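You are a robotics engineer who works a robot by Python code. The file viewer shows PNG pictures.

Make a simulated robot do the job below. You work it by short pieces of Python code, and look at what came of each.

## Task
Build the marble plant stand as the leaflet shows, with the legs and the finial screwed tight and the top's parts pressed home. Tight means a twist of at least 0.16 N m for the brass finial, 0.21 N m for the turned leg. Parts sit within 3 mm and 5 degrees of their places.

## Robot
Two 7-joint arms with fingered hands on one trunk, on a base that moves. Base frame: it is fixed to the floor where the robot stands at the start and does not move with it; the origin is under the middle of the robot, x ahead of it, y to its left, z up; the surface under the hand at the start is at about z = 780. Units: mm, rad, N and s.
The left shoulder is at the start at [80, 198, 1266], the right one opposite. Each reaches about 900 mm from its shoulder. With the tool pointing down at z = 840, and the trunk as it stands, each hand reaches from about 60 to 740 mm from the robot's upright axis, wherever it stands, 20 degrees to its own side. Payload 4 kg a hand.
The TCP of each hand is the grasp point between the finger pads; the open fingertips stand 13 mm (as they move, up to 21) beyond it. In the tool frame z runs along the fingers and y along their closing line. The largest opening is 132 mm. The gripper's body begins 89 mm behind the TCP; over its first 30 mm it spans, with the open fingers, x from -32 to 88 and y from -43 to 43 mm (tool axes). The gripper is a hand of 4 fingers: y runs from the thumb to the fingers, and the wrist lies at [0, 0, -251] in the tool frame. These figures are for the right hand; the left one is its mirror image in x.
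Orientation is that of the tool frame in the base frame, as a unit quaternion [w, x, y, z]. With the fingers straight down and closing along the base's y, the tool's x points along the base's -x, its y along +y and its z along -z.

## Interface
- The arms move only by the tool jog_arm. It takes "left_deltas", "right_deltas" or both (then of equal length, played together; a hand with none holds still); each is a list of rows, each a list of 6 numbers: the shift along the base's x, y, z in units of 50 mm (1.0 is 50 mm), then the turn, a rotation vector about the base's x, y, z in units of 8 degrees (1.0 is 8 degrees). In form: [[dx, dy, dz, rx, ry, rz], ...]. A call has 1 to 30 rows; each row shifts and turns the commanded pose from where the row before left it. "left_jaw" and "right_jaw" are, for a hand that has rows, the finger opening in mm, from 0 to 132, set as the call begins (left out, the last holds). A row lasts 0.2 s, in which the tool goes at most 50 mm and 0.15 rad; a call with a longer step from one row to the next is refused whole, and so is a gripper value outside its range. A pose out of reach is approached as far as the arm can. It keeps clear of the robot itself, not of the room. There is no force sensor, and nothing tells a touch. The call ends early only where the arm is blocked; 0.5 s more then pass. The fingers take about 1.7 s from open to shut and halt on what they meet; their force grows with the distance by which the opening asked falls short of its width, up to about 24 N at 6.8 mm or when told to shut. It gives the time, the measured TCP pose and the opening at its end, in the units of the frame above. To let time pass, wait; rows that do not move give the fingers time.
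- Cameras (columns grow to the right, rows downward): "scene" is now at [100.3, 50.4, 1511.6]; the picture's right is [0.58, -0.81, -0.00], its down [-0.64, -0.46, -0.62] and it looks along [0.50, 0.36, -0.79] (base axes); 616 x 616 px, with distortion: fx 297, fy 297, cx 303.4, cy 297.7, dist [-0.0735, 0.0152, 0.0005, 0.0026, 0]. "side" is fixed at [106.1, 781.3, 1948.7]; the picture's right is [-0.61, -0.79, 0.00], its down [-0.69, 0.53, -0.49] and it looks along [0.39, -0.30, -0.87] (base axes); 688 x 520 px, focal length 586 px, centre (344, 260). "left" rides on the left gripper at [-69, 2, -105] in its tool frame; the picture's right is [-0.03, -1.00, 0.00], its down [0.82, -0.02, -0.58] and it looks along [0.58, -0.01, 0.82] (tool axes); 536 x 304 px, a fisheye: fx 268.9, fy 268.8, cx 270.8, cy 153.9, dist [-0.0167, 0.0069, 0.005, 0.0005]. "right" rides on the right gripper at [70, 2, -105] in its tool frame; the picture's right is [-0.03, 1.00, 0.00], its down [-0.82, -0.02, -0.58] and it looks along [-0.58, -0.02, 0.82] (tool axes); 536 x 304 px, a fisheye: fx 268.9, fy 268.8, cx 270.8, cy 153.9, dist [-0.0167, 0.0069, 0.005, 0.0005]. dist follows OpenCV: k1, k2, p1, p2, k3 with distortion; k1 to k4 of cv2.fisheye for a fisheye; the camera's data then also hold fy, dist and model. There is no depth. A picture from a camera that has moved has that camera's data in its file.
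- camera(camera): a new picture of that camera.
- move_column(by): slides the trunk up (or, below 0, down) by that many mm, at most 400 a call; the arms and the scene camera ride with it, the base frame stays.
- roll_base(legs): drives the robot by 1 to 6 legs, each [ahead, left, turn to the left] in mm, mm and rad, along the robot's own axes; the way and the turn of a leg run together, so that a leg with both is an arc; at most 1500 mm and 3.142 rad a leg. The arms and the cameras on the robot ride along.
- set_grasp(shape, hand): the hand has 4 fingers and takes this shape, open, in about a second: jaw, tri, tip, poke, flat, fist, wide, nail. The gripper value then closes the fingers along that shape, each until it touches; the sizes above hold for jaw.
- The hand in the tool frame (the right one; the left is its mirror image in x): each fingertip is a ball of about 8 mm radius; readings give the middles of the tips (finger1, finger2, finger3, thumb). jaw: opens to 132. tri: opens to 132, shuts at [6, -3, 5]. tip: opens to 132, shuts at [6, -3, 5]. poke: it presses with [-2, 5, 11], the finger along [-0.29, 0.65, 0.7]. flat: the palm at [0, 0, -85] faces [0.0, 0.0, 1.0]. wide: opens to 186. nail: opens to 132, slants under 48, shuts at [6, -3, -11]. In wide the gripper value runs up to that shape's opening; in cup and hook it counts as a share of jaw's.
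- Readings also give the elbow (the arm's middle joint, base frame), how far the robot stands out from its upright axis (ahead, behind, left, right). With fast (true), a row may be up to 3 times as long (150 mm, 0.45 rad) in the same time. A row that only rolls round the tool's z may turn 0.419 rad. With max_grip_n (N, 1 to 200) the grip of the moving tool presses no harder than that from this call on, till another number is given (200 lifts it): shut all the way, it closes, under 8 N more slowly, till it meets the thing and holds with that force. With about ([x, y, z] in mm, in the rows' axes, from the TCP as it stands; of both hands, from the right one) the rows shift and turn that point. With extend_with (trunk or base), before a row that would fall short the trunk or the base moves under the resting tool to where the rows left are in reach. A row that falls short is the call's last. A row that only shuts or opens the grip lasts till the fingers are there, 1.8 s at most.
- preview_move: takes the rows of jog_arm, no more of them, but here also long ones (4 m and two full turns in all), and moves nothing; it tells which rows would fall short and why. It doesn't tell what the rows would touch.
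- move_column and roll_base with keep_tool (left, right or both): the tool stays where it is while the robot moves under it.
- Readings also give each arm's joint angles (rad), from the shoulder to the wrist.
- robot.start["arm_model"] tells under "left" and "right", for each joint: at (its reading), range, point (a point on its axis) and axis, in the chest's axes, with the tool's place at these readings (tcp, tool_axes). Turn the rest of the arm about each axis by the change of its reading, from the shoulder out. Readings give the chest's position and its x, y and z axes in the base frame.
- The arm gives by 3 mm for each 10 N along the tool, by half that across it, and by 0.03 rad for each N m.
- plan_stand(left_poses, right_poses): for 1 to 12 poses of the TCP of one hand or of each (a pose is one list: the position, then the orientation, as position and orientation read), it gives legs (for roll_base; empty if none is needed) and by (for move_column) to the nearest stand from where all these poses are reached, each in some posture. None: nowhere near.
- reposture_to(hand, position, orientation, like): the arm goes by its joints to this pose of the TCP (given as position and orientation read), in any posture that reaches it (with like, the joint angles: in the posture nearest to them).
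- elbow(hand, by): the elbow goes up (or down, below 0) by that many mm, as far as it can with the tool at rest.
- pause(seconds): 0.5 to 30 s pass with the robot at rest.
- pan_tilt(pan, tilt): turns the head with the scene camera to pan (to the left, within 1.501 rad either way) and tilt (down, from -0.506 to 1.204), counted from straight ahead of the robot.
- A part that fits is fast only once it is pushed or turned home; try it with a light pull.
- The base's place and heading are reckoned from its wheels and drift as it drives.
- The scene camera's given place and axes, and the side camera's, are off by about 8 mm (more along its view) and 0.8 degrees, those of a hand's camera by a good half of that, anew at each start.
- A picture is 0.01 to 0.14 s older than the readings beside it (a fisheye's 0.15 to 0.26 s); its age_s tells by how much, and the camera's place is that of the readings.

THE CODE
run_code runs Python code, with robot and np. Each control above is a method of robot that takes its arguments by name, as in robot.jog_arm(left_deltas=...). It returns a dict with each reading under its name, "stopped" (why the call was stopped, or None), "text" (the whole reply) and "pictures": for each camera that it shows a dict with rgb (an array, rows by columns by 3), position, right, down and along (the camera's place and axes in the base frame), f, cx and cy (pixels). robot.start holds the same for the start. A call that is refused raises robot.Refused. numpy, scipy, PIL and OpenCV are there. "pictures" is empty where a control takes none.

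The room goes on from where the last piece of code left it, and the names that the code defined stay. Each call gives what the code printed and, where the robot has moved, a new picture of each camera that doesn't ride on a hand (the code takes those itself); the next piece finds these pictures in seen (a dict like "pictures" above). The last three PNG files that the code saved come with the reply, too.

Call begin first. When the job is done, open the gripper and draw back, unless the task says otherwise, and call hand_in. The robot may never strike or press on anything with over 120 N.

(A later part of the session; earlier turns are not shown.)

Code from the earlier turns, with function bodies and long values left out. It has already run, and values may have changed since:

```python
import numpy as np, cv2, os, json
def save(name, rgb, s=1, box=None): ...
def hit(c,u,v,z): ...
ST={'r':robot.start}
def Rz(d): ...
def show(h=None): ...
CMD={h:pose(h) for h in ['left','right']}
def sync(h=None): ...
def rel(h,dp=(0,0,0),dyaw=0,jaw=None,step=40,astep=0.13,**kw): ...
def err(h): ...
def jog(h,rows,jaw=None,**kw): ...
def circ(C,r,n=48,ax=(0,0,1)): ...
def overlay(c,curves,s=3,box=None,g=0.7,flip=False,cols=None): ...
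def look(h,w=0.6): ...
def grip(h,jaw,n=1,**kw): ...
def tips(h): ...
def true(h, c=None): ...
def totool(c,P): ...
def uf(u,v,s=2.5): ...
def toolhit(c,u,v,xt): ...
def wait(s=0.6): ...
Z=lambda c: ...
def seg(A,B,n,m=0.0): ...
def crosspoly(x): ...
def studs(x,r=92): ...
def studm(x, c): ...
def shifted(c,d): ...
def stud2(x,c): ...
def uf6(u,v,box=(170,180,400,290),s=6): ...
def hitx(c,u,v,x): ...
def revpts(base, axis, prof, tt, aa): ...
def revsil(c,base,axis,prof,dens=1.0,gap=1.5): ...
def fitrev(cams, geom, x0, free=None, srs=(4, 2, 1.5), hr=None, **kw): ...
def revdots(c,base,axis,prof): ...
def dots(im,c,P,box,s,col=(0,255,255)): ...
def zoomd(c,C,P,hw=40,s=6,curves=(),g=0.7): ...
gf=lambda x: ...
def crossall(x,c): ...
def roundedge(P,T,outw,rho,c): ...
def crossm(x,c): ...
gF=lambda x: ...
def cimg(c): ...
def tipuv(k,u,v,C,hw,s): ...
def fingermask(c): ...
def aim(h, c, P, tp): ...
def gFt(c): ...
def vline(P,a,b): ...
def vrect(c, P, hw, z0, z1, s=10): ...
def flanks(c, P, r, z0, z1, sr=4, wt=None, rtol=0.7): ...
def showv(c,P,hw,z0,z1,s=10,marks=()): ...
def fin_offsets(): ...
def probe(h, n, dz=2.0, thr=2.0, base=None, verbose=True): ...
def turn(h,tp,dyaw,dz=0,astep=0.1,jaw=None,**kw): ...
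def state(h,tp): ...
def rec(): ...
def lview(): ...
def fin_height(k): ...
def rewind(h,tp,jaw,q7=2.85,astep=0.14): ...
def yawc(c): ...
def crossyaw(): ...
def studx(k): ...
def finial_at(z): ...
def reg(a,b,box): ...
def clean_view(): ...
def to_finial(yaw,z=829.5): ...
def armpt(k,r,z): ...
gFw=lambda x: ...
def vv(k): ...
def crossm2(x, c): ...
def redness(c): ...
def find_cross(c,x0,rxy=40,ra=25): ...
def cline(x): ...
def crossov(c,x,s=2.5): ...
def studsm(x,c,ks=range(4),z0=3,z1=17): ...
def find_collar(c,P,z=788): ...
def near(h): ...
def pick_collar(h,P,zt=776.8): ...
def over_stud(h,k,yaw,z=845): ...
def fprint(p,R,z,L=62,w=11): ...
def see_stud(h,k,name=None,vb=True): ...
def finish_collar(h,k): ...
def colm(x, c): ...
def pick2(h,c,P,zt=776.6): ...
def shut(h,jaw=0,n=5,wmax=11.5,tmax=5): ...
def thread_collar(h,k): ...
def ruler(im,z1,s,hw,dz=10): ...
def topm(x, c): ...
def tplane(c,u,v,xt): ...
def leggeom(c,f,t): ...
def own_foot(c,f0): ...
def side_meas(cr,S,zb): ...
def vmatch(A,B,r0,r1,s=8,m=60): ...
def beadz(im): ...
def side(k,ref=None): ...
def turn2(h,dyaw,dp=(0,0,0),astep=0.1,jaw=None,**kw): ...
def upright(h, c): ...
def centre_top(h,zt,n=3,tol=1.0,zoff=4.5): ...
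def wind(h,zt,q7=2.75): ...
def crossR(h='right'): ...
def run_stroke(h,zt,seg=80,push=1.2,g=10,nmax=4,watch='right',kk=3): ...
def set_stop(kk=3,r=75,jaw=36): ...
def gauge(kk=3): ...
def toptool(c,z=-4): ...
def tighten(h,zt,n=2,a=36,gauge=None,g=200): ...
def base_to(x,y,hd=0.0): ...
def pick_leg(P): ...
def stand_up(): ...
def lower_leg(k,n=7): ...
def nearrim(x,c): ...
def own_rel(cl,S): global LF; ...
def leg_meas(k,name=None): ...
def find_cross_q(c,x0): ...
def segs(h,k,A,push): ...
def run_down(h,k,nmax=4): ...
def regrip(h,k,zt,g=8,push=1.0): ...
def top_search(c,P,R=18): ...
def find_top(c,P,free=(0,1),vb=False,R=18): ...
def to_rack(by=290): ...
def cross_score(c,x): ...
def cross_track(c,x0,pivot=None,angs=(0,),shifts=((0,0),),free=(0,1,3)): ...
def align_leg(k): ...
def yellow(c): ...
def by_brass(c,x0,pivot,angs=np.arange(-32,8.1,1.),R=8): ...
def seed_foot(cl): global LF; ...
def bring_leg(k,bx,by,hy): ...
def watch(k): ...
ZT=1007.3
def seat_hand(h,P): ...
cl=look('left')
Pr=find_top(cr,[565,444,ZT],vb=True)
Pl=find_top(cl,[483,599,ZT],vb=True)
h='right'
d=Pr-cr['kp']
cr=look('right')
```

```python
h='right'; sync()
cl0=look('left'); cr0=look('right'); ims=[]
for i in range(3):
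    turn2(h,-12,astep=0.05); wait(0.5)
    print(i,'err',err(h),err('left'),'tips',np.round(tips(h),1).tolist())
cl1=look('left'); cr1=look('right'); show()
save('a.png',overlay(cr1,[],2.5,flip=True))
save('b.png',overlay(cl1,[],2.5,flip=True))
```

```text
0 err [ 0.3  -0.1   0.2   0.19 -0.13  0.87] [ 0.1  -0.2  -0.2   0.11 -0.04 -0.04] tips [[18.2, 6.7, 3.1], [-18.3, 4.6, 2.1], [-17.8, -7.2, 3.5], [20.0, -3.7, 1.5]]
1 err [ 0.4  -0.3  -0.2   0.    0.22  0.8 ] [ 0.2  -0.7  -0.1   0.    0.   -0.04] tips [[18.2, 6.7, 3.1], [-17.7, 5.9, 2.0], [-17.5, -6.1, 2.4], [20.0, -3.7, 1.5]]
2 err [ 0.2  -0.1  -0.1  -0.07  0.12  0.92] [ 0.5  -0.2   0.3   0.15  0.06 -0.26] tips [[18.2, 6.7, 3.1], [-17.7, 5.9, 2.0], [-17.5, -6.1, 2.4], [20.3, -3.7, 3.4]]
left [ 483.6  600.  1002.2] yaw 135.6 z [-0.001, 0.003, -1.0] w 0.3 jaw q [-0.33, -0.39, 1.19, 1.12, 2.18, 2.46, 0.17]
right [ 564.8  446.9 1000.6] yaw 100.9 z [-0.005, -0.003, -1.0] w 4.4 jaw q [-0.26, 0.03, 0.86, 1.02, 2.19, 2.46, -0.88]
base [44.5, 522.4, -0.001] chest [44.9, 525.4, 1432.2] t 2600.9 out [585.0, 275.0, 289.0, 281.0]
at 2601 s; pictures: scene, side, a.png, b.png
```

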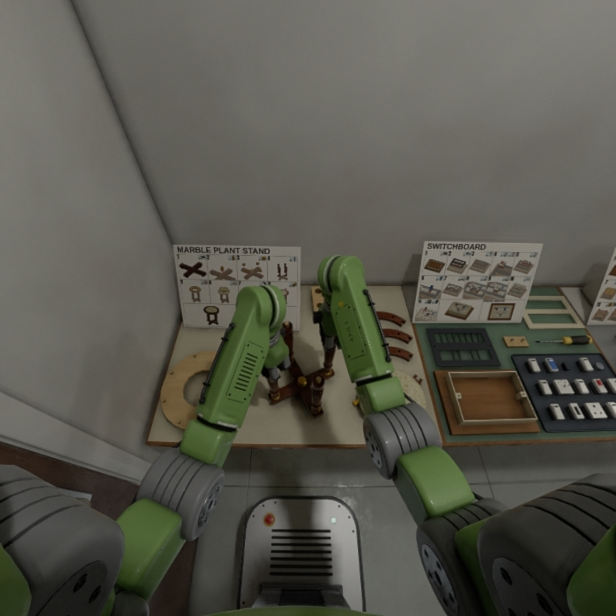

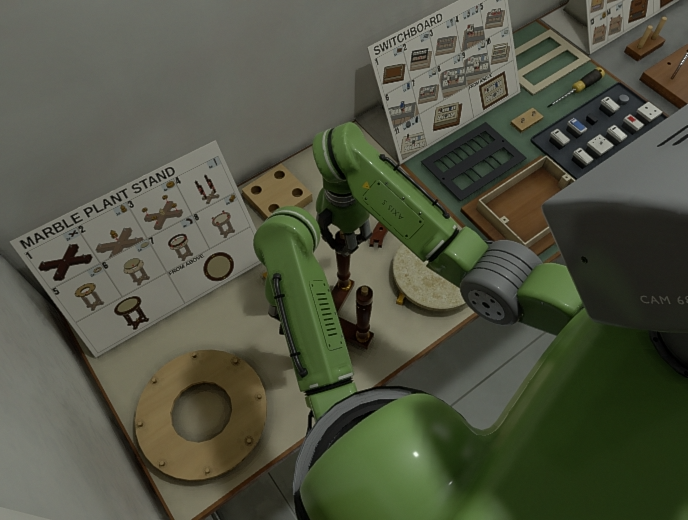

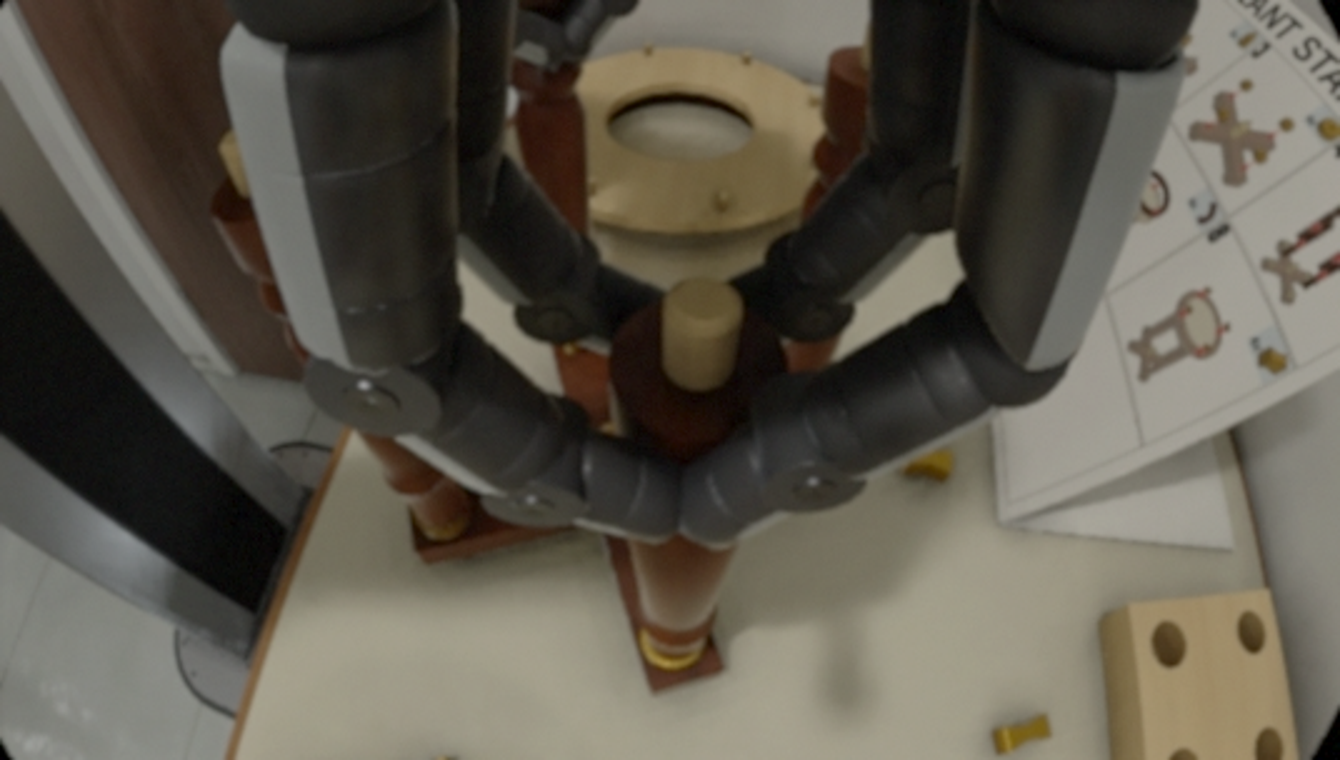

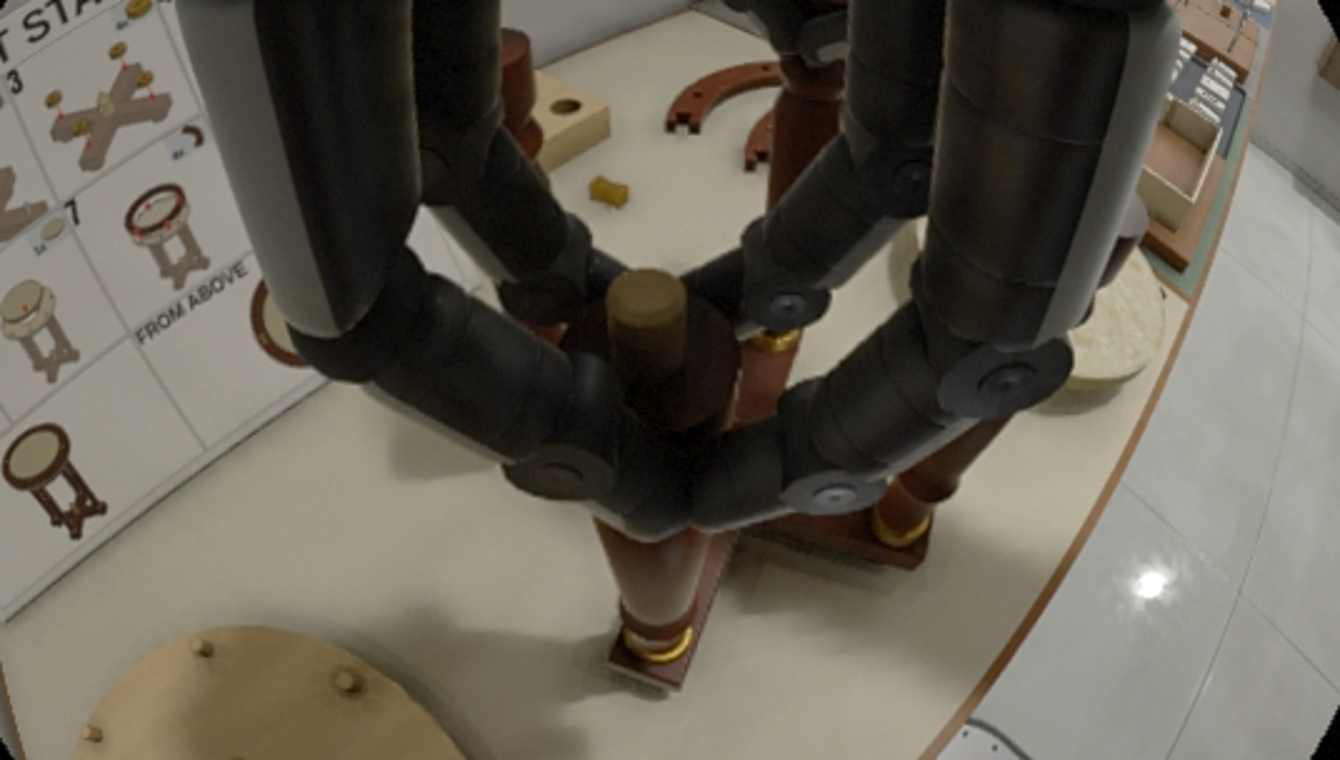

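```python
for i in range(2):
    turn2(h,-12,astep=0.05); wait(0.5)
    print(i,'err',err(h),err('left'),'tips',np.round(tips(h),1).tolist())
cl2=look('left'); cr2=look('right'); show()
from PIL import Image
import cv2
def crop(c,u0,u1,v0,v1,s=8,g=0.6):
    im=c['rgb'][::-1,::-1][v0:v1,u0:u1].astype(float)/255
    im=cv2.resize(im,None,fx=s,fy=s,interpolation=cv2.INTER_CUBIC)
    return (np.clip(im,0,1)**g*255).astype(np.uint8)
A=np.hstack([crop(c,300,345,0,85,8) for c in (cl0,cl1,cl2)])
Image.fromarray(A).save('a.png')
B=np.hstack([crop(c,240,320,100,280,5,0.7) for c in (cr0,cr1,cr2)])
Image.fromarray(B).save('b.png')
```

```text
0 err [-0.9   0.8  -1.2   0.   -0.13  0.75] [ 0.5   0.1   0.2   0.11 -0.04 -0.26] tips [[18.1, 6.3, 2.9], [-17.7, 5.9, 2.0], [-17.5, -6.1, 2.4], [20.3, -3.7, 3.4]]
1 err [ 0.1  -1.1  -0.6   0.05 -0.07  0.81] [ 0.6  -0.1   0.3   0.11 -0.04 -0.26] tips [[18.1, 6.3, 2.9], [-17.7, 5.9, 2.0], [-18.5, -4.4, 3.0], [20.3, -3.7, 3.4]]
left [ 483.7  600.1 1002.2] yaw 135.8 z [0.001, 0.002, -1.0] w 0.3 jaw q [-0.33, -0.39, 1.19, 1.12, 2.18, 2.46, 0.17]
right [ 564.7  445.9 1000.1] yaw 76.8 z [-0.003, 0.0, -1.0] w 4.3 jaw q [-0.26, 0.06, 0.78, 1.08, 2.16, 2.5, -0.49]
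base [44.5, 522.4, -0.001] chest [44.9, 525.2, 1432.2] t 2605.7 out [585.0, 275.0, 288.0, 281.0]
at 2606 s; pictures: scene, side, a.png, b.png
```

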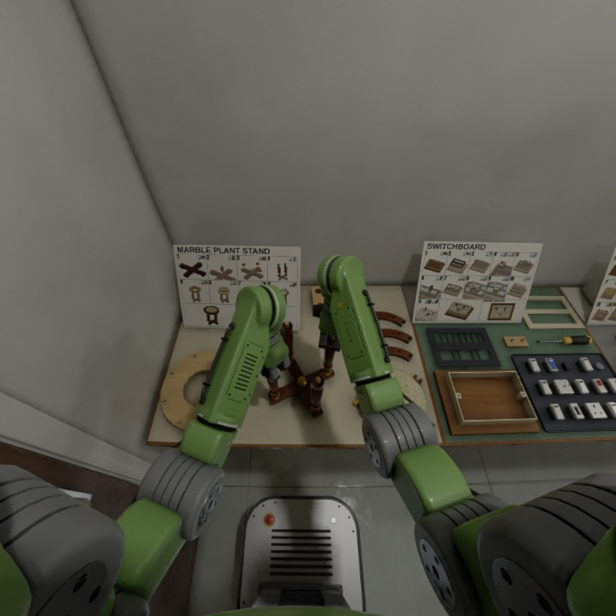

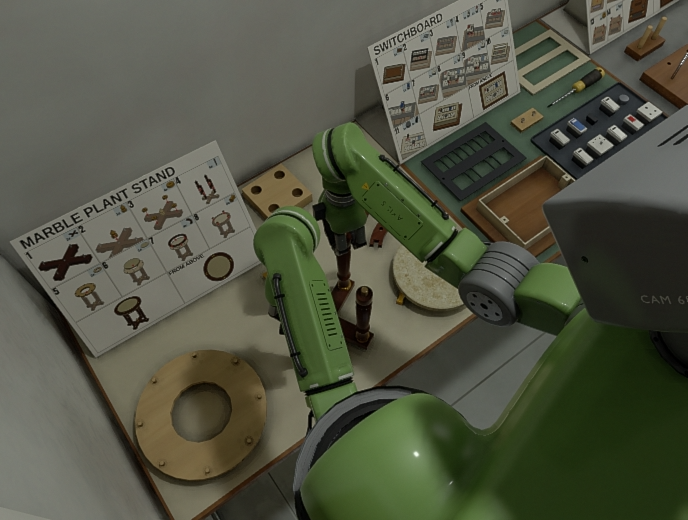

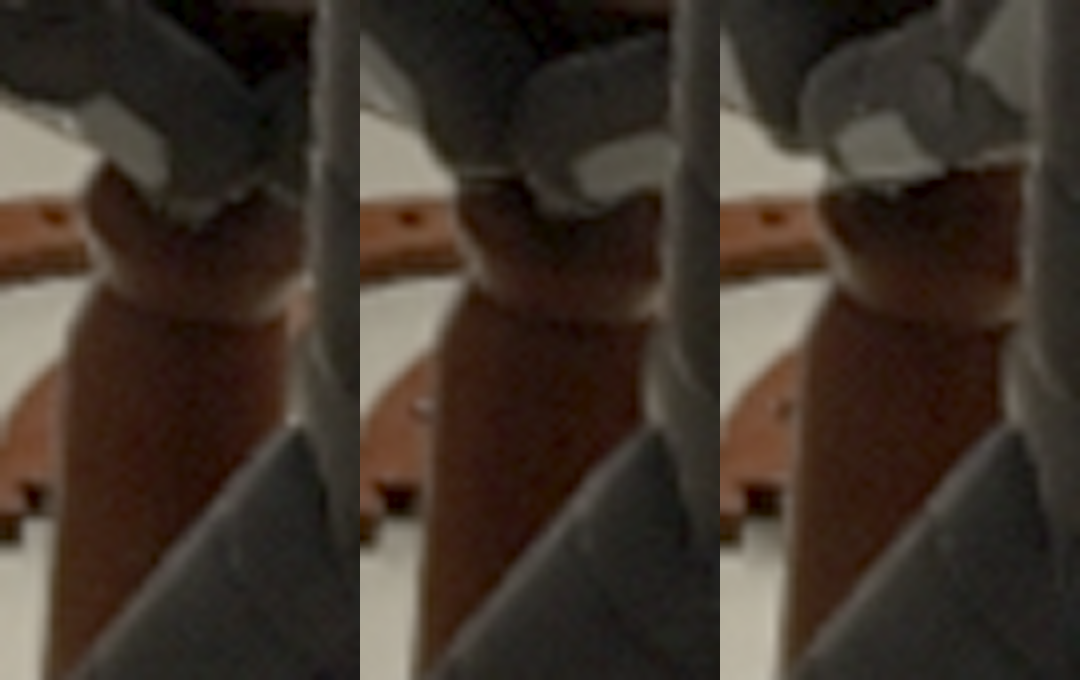

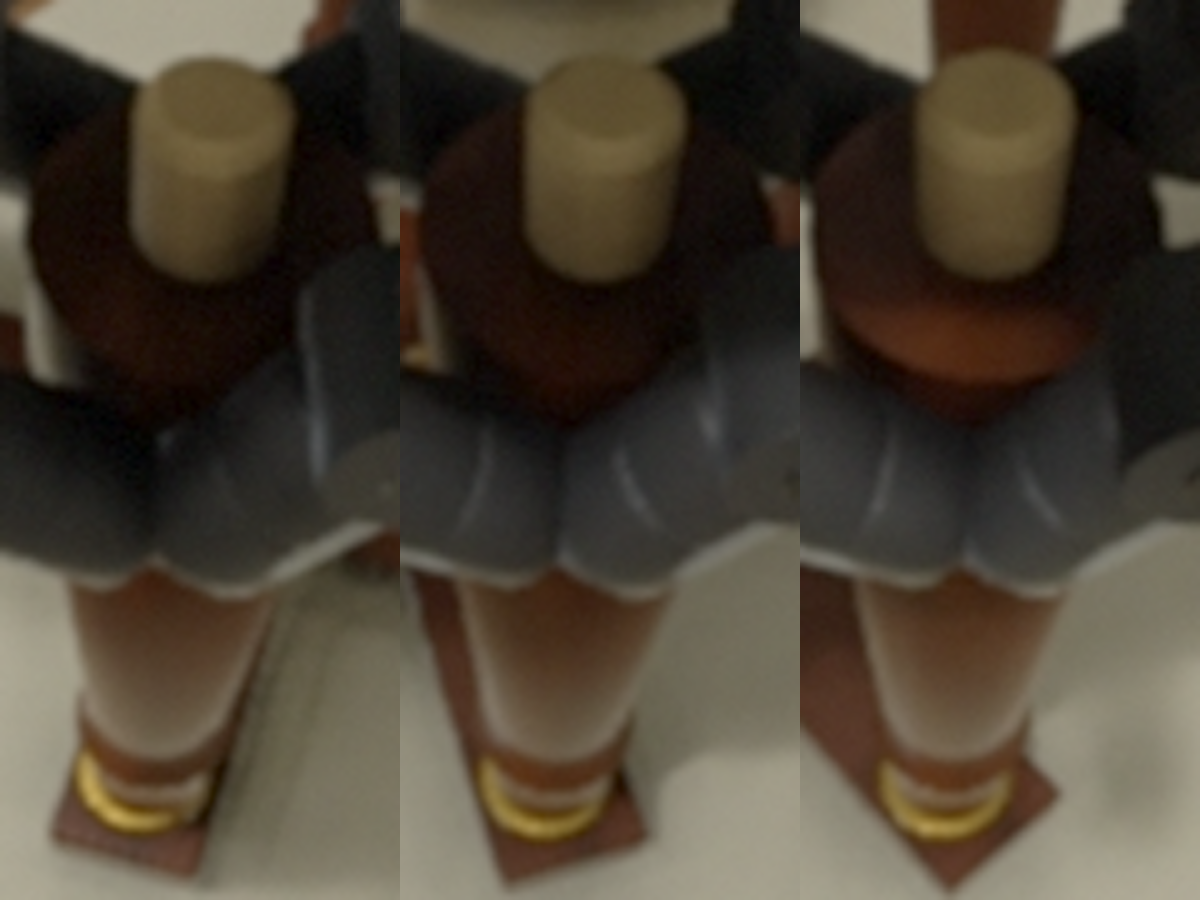

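```python
h='left'
cr0=look('right')
for i in range(5):
    turn2(h,-12,astep=0.05); wait(0.5)
    print(i,'err',err(h),err('right'),'tips',np.round(tips(h),1).tolist())
cl2=look('left'); cr2=look('right'); show()
save('a.png',overlay(cl2,[],2.5,flip=True))
save('b.png',overlay(cr2,[],2.5,flip=True))
```

```text
0 err [-0.4  -0.7  -0.1  -0.21 -0.15  0.46] [ 0.2   0.3  -1.7  -0.02  0.02  0.65] tips [[-18.7, 7.7, 4.7], [17.1, 1.3, 4.4], [17.6, -8.7, 5.5], [-21.5, -1.2, 2.2]]
1 err [ 0.    0.5   0.3  -0.06  0.32  0.33] [ 0.5   0.2  -1.6  -0.02  0.02  0.56] tips [[-18.7, 7.7, 4.7], [17.1, 1.3, 4.4], [17.6, -8.7, 5.5], [-21.5, -1.2, 2.2]]
2 err [-0.1   0.8  -0.3  -0.01  0.16  0.3 ] [ 1.2  -0.9  -1.4  -0.13 -0.21  0.4 ] tips [[-18.7, 7.7, 4.7], [17.1, 1.3, 4.4], [17.6, -8.7, 5.5], [-21.5, -1.2, 2.2]]
3 err [-1.1   1.1  -0.2  -0.08  0.08  0.54] [ 1.   -2.5  -0.6  -0.22 -0.28  0.24] tips [[-18.7, 7.7, 4.7], [17.1, 1.3, 4.4], [17.6, -8.7, 5.5], [-21.5, -1.2, 2.2]]
4 err [-0.5   2.8   1.2  -0.25 -0.05  0.76] [ 2.2  -3.6   0.4  -0.38 -0.26  0.24] tips [[-18.7, 7.7, 4.7], [18.2, 2.4, 3.7], [17.6, -8.7, 5.5], [-21.0, 0.0, 1.9]]
left [ 482.6  602.9 1003.1] yaw 76.6 z [0.001, -0.004, -1.0] w 0.3 jaw q [-0.32, -0.48, 1.35, 0.98, 2.26, 2.35, -0.79]
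right [ 566.8  443.4 1001.1] yaw 76.2 z [0.001, -0.007, -1.0] w 4.0 jaw q [-0.26, 0.06, 0.78, 1.08, 2.16, 2.49, -0.48]
base [44.5, 522.4, -0.001] chest [42.4, 524.7, 1431.6] t 2616.4 out [586.0, 275.0, 292.0, 280.0]
at 2616 s; pictures: scene, side, a.png, b.png
```

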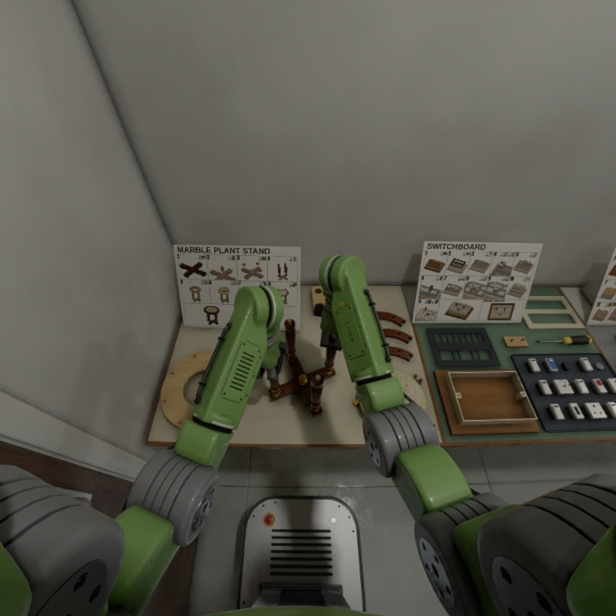

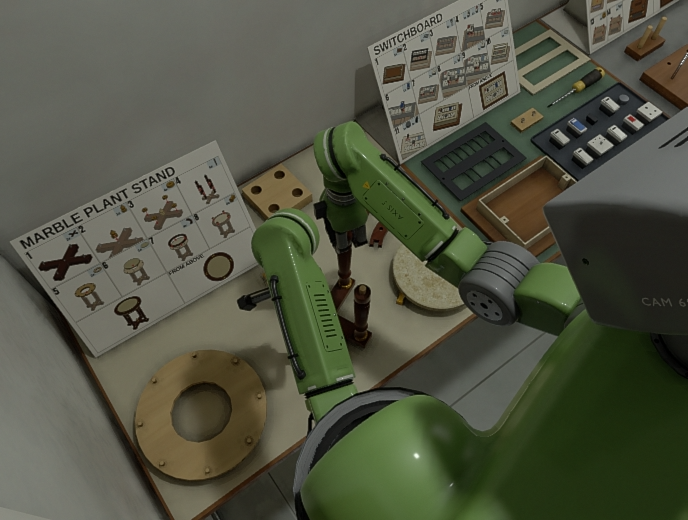

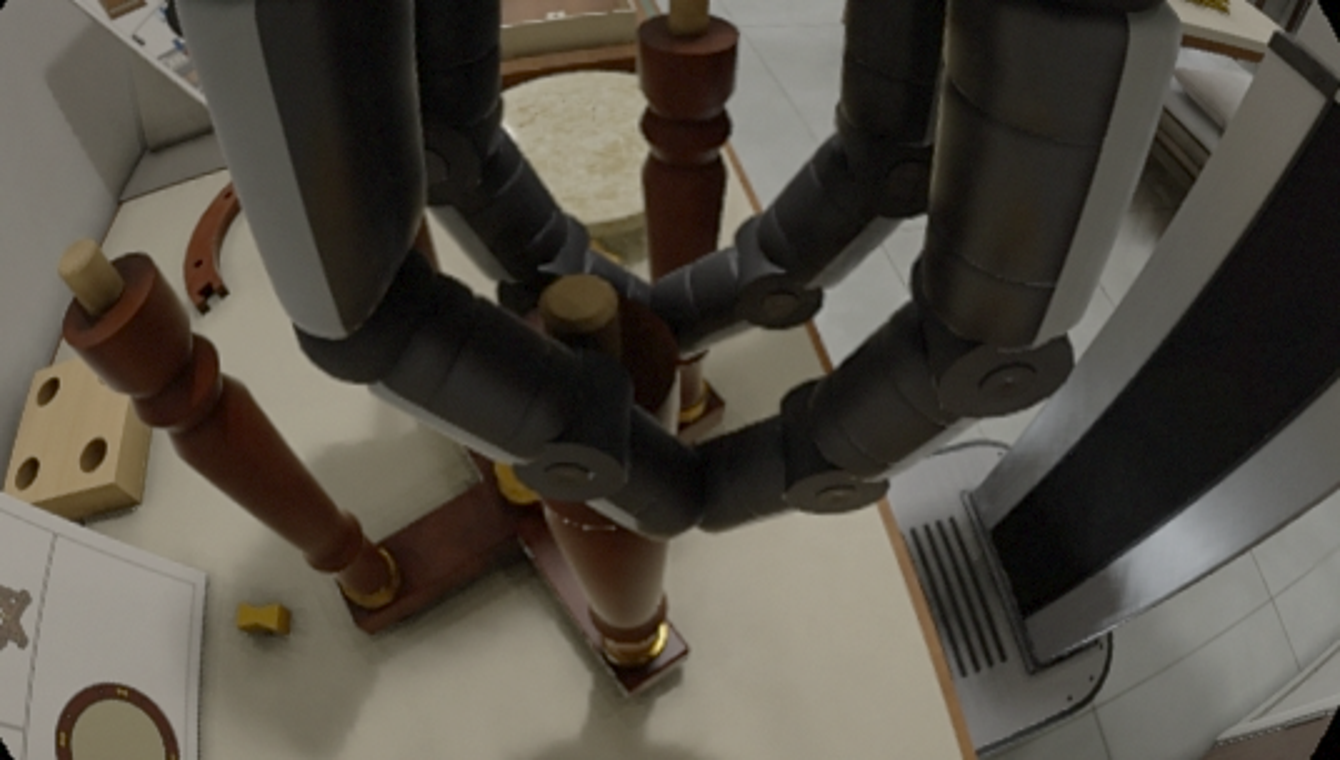

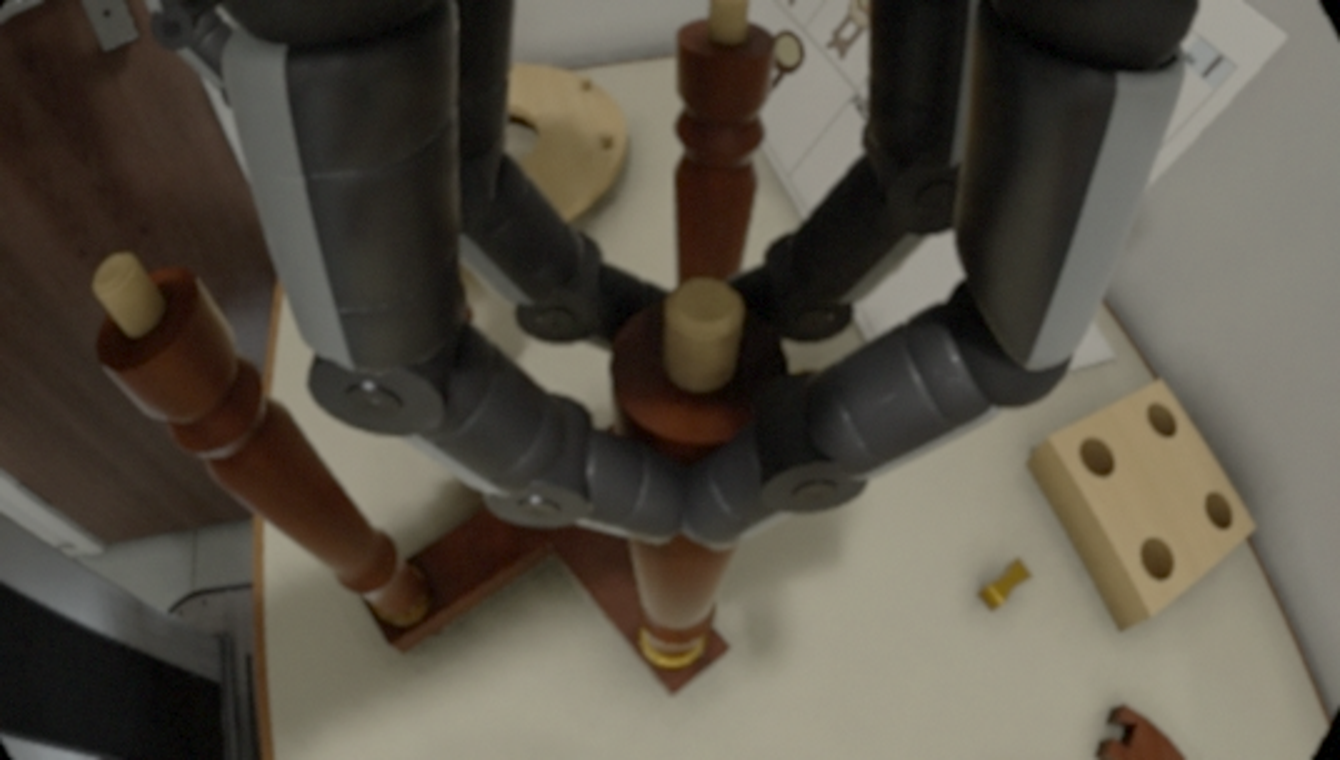

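```python
rel('left',[-2.0,5.5,0.5],step=2); wait(0.5); print(err('left'),err('right'))
for j in (10,20,30,40):
    grip('left',j); wait(0.4)
cl=look('left'); cr=look('right'); print(err('left'),err('right')); show()
save('a.png',overlay(cl,[],2.5,flip=True))
save('b.png',overlay(cr,[],2.5,flip=True))
```

```text
[ 1.3   0.9   1.7  -0.16  0.02  0.35] [ 2.2  -2.4   0.4  -0.29 -0.19  0.24]
[-1.2   4.9   1.2   0.23 -0.11  1.98] [ 2.7  -7.3  -1.1  -0.49 -0.49 -0.49]
left [ 479.9  610.6 1003.6] yaw 77.8 z [0.002, 0.004, -1.0] w 40.1 jaw q [-0.3, -0.49, 1.36, 0.99, 2.25, 2.36, -0.79]
right [567.3 439.7 999.6] yaw 75.5 z [0.005, -0.009, -1.0] w 3.9 jaw q [-0.25, 0.06, 0.78, 1.08, 2.15, 2.49, -0.47]
base [44.5, 522.4, -0.001] chest [43.3, 524.1, 1432.6] t 2626.4 out [586.0, 275.0, 291.0, 280.0]
at 2626 s; pictures: scene, side, a.png, b.png
```

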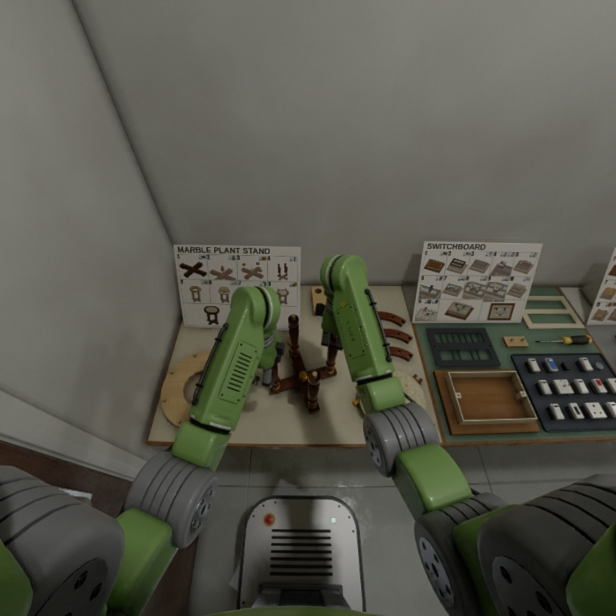

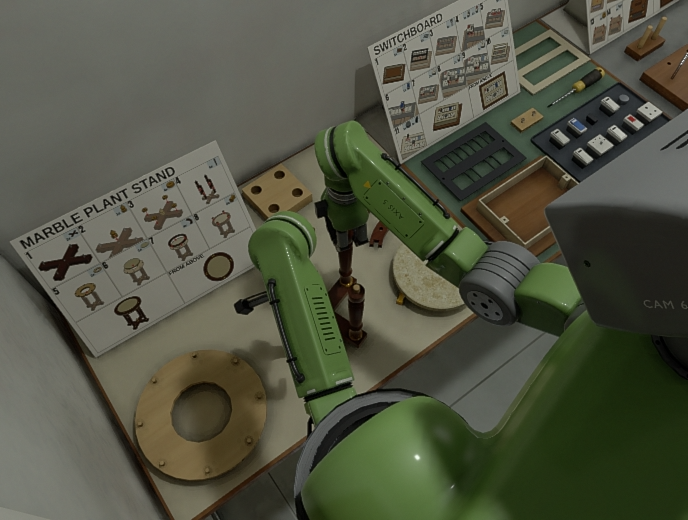

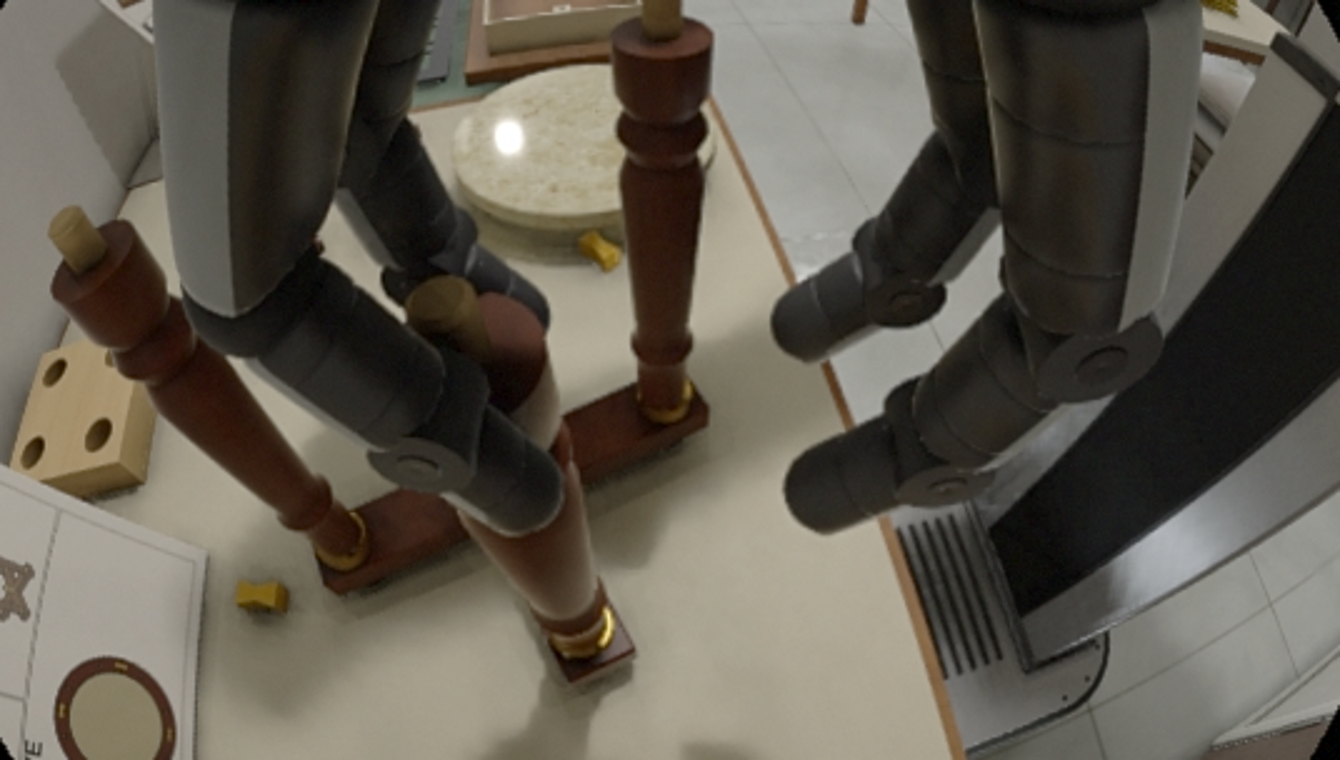

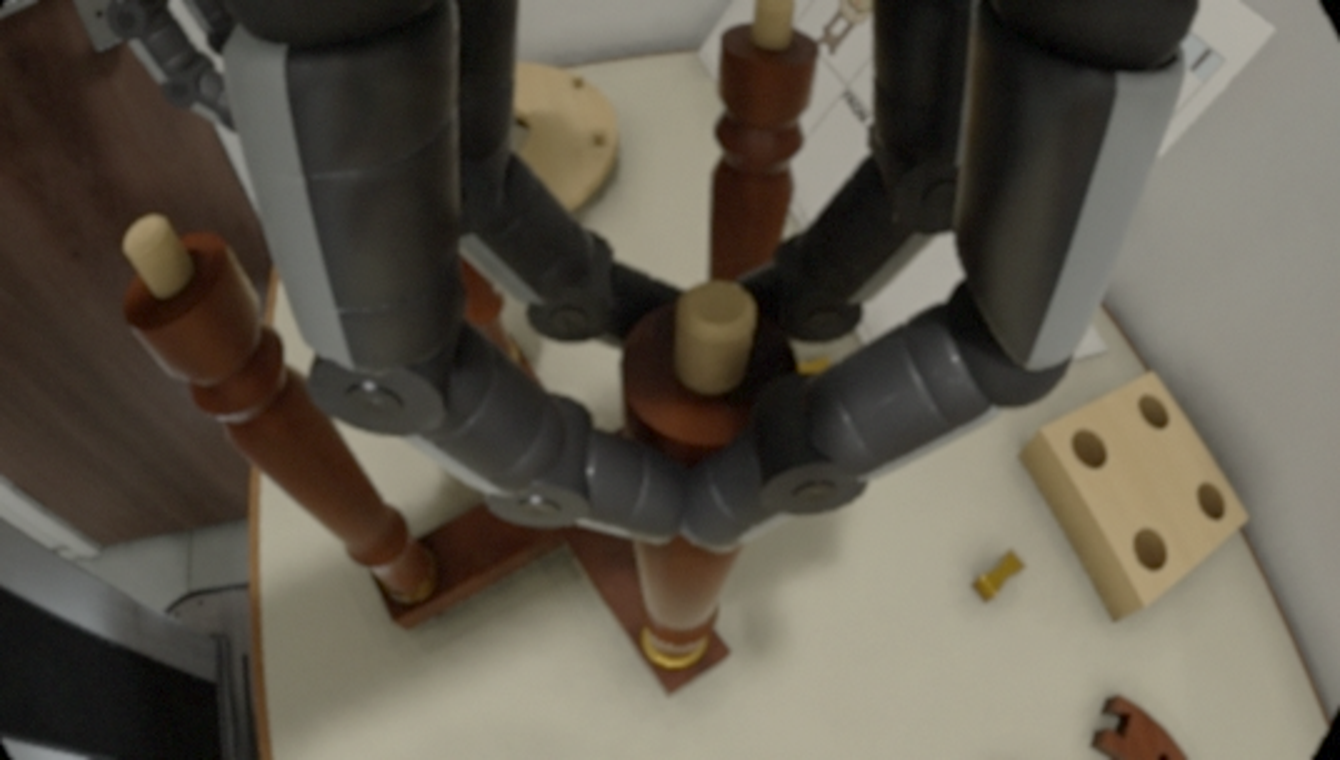

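```python
print(tips('left'))
P2=hit(cl,*uf(441,297),1022); print(P2,totool(cl,P2))
P0=hit(cr,*uf(717,305),1022); print(P0,totool(cr,P0))
rad=(P2-P0)[:2]; print(np.linalg.norm(rad),np.degrees(np.arctan2(rad[1],rad[0]))); rad/=np.linalg.norm(rad)
rel('left',[*(rad*8),0],step=2); wait(0.5); print(err('left'),err('right'))
cl=look('left'); cr=look('right'); print(tips('left'))
save('a.png',overlay(cl,[],2.5,flip=True))
```

```text
[[-17.6  27.8   5.8]
 [ 18.3  27.2   4.1]
 [ 17.6 -33.2   5.6]
 [-20.1 -26.    4.1]]
[ 515.72  602.29 1022.  ] [  0.57 -37.3  -18.51]
[ 571.4   441.34 1022.  ] [ -1.79  -4.14 -21.49]
170.3038273497718 109.08304710784175
[ 0.02  0.54  2.4  -0.07  0.09  0.51] [ 3.2  -2.6   1.1  -0.15 -0.37  0.24]
[[-18.2  26.7   5.5]
 [ 17.6  27.1   4.9]
 [ 17.9 -28.9   5. ]
 [-19.5 -20.8   3. ]]
at 2630 s; pictures: scene, side, a.png
```

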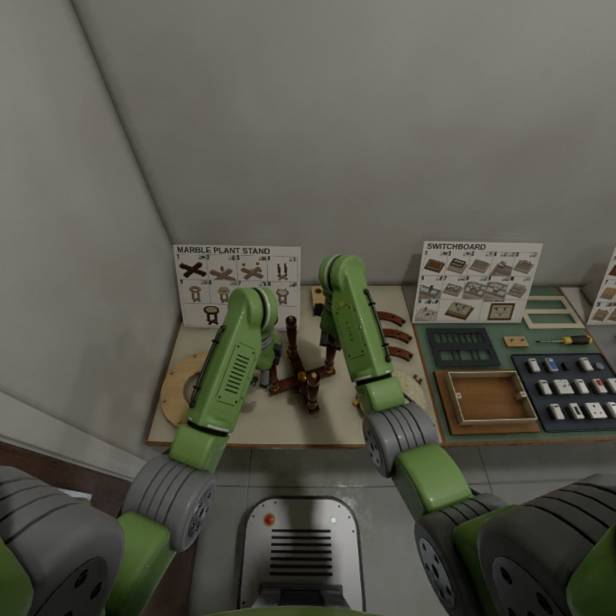

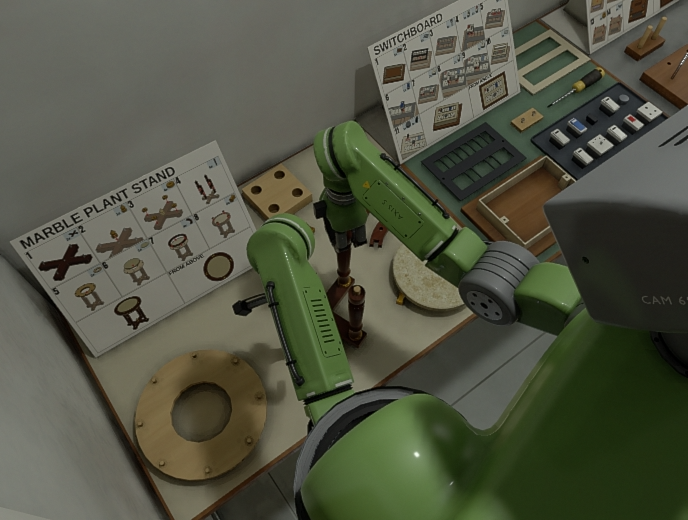

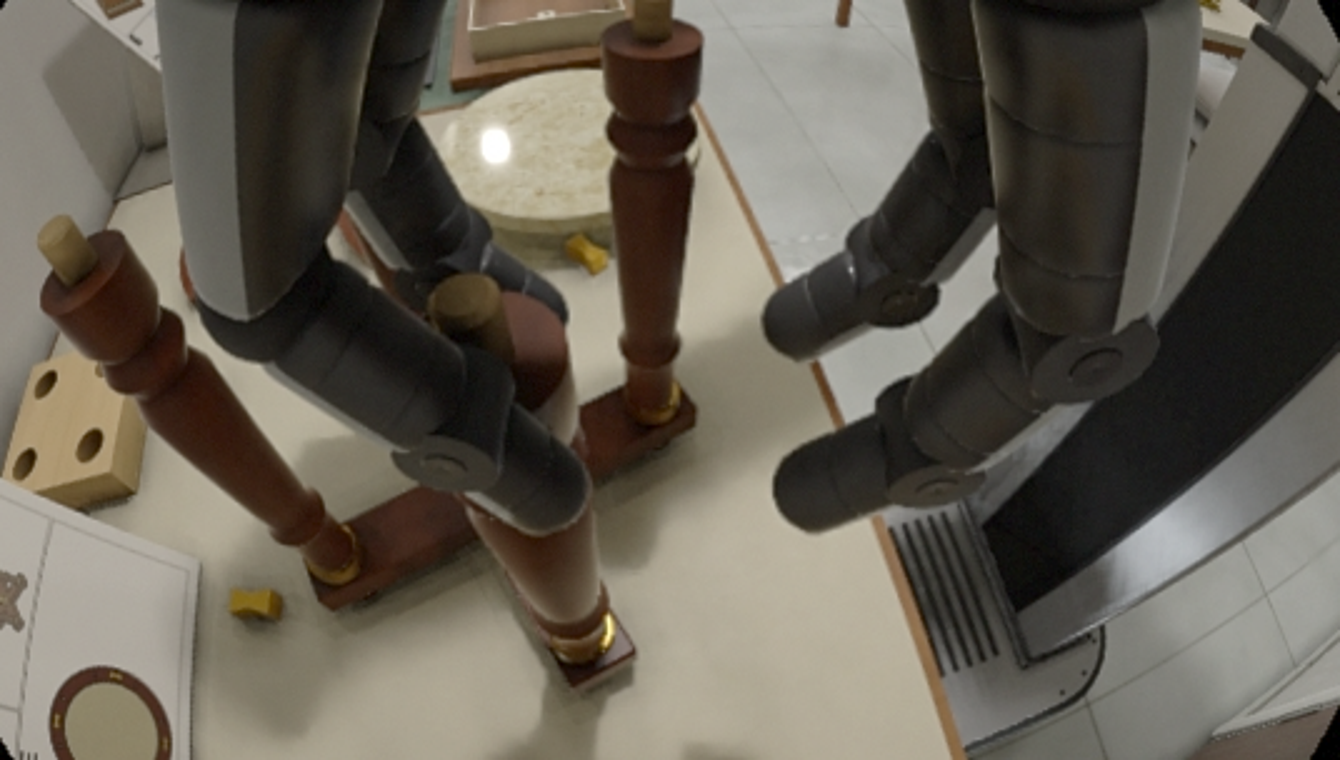

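```python
def turn_about(h,P,dyaw,dp=(0,0,0),astep=0.04,**kw):
    n=max(1,int(np.ceil(abs(np.radians(dyaw))/astep))); dp=np.array(dp,float); rows=[]
    v=CMD[h][0]-np.array(P,float); v[2]=0
    for i in range(n):
        v2=Rz(dyaw/n)@v; rows.append([*map(float,((v2-v)+dp/n)/50),0.,0.,float(dyaw/n/8)]); v=v2
    return jog(h,rows,**kw)
P2=hit(cl,*uf(464,295),1022); print(P2,totool(cl,P2),'foot',hit(cl,*uf(583,635),812))
tl=totool(cl,P2)
for i in range(2):
    Pc=CMD['left'][0]+CMD['left'][1]@tl
    turn_about('left',Pc,-10); wait(0.5); print(err('left'),err('right'),np.round(tips('left'),1).tolist())
cl=look('left'); cr=look('right')
save('a.png',overlay(cl,[],2.5,flip=True));save('b.png',overlay(cr,[],2.5,flip=True))
```

```text
[ 510.15  604.05 1022.  ] [  1.91 -33.84 -17.49] foot [512.5  608.65 812.  ]
[ 0.07  0.88  0.8  -0.06  0.1   0.74] [ 2.2  -3.4   0.5  -0.38 -0.26 -0.17] [[-18.2, 26.7, 5.5], [17.6, 27.1, 4.9], [18.5, -32.2, 6.2], [-20.4, -18.8, 3.3]]
[0.4  0.59 3.4  0.1  0.05 0.62] [ 2.2  -3.6   0.3  -0.38 -0.26 -0.24] [[-18.2, 26.7, 5.5], [17.6, 27.1, 4.9], [18.0, -27.5, 5.3], [-18.7, -18.9, 2.5]]
at 2635 s; pictures: scene, side, a.png, b.png
```

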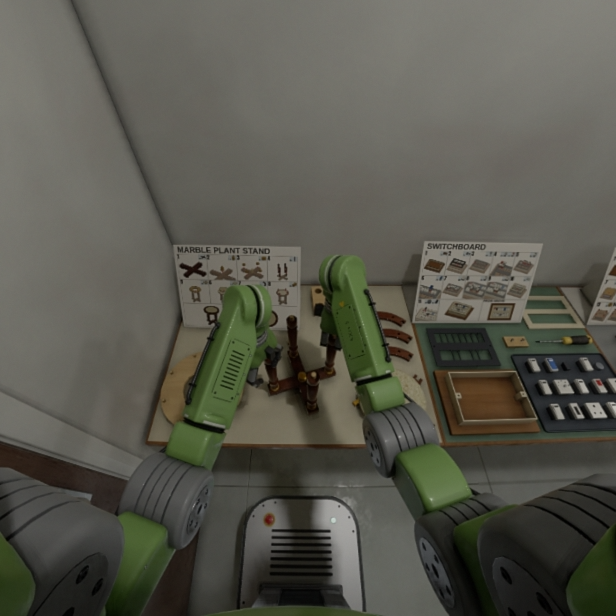

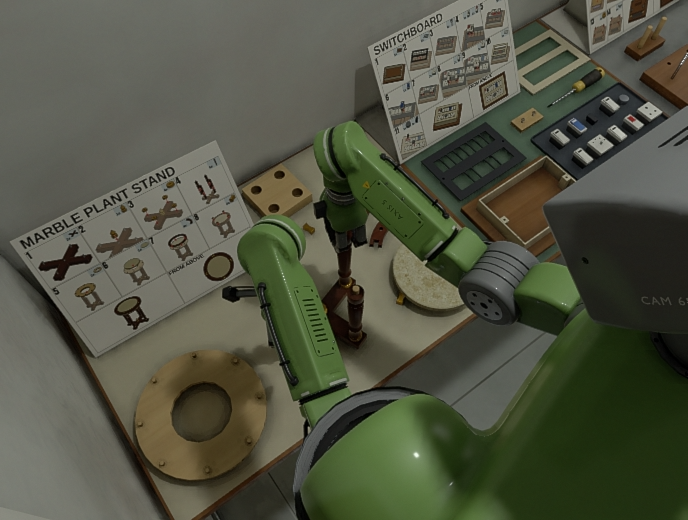

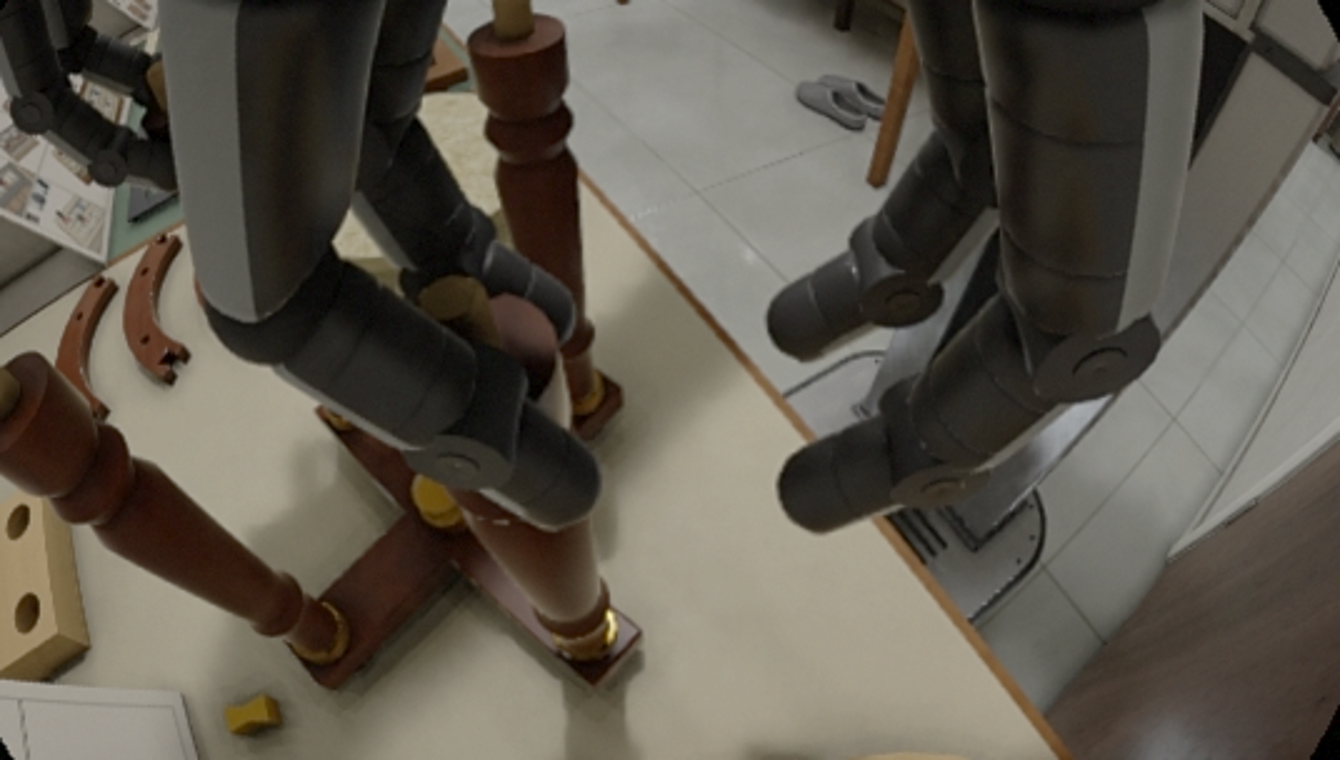

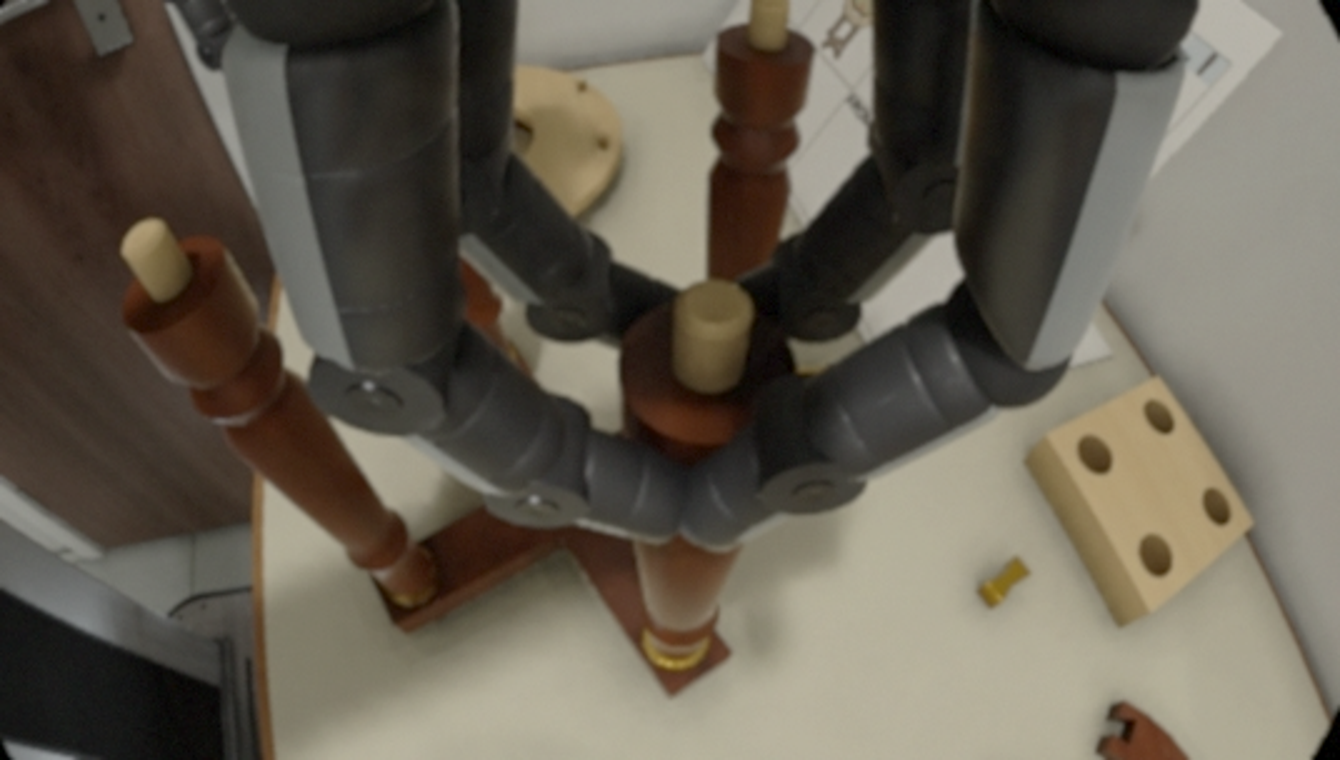

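```python
for i in range(4):
    rel('left',[0,0,3],step=1.5); wait(0.5); print(err('left'),err('right'),np.round(tips('left')[2:],1).tolist())
cl=look('left'); cr=look('right')
save('a.png',overlay(cl,[],2.5,flip=True));save('b.png',overlay(cr,[],2.5,flip=True))
```

```text
[-0.2   2.19 -0.7   0.1   0.31  0.62] [ 2.4  -3.5   0.4  -0.38 -0.26 -0.24] [[18.0, -27.5, 5.3], [-18.6, -18.6, 3.1]]
[-1.5   1.09 -1.7   0.14  0.46  0.62] [ 2.5  -3.3   0.3  -0.38 -0.26 -0.17] [[18.0, -27.5, 5.3], [-19.5, -19.4, 3.0]]
[-1.7   0.29 -1.5   0.24  0.52  0.46] [ 2.5  -3.1   0.4  -0.22 -0.28 -0.17] [[18.0, -27.5, 5.3], [-19.7, -19.7, 4.5]]
[-1.2   0.09 -2.5   0.24  0.52  0.46] [ 2.5  -3.1   0.5  -0.15 -0.37 -0.17] [[18.0, -27.5, 5.3], [-19.7, -19.7, 4.5]]
at 2641 s; pictures: scene, side, a.png, b.png
```

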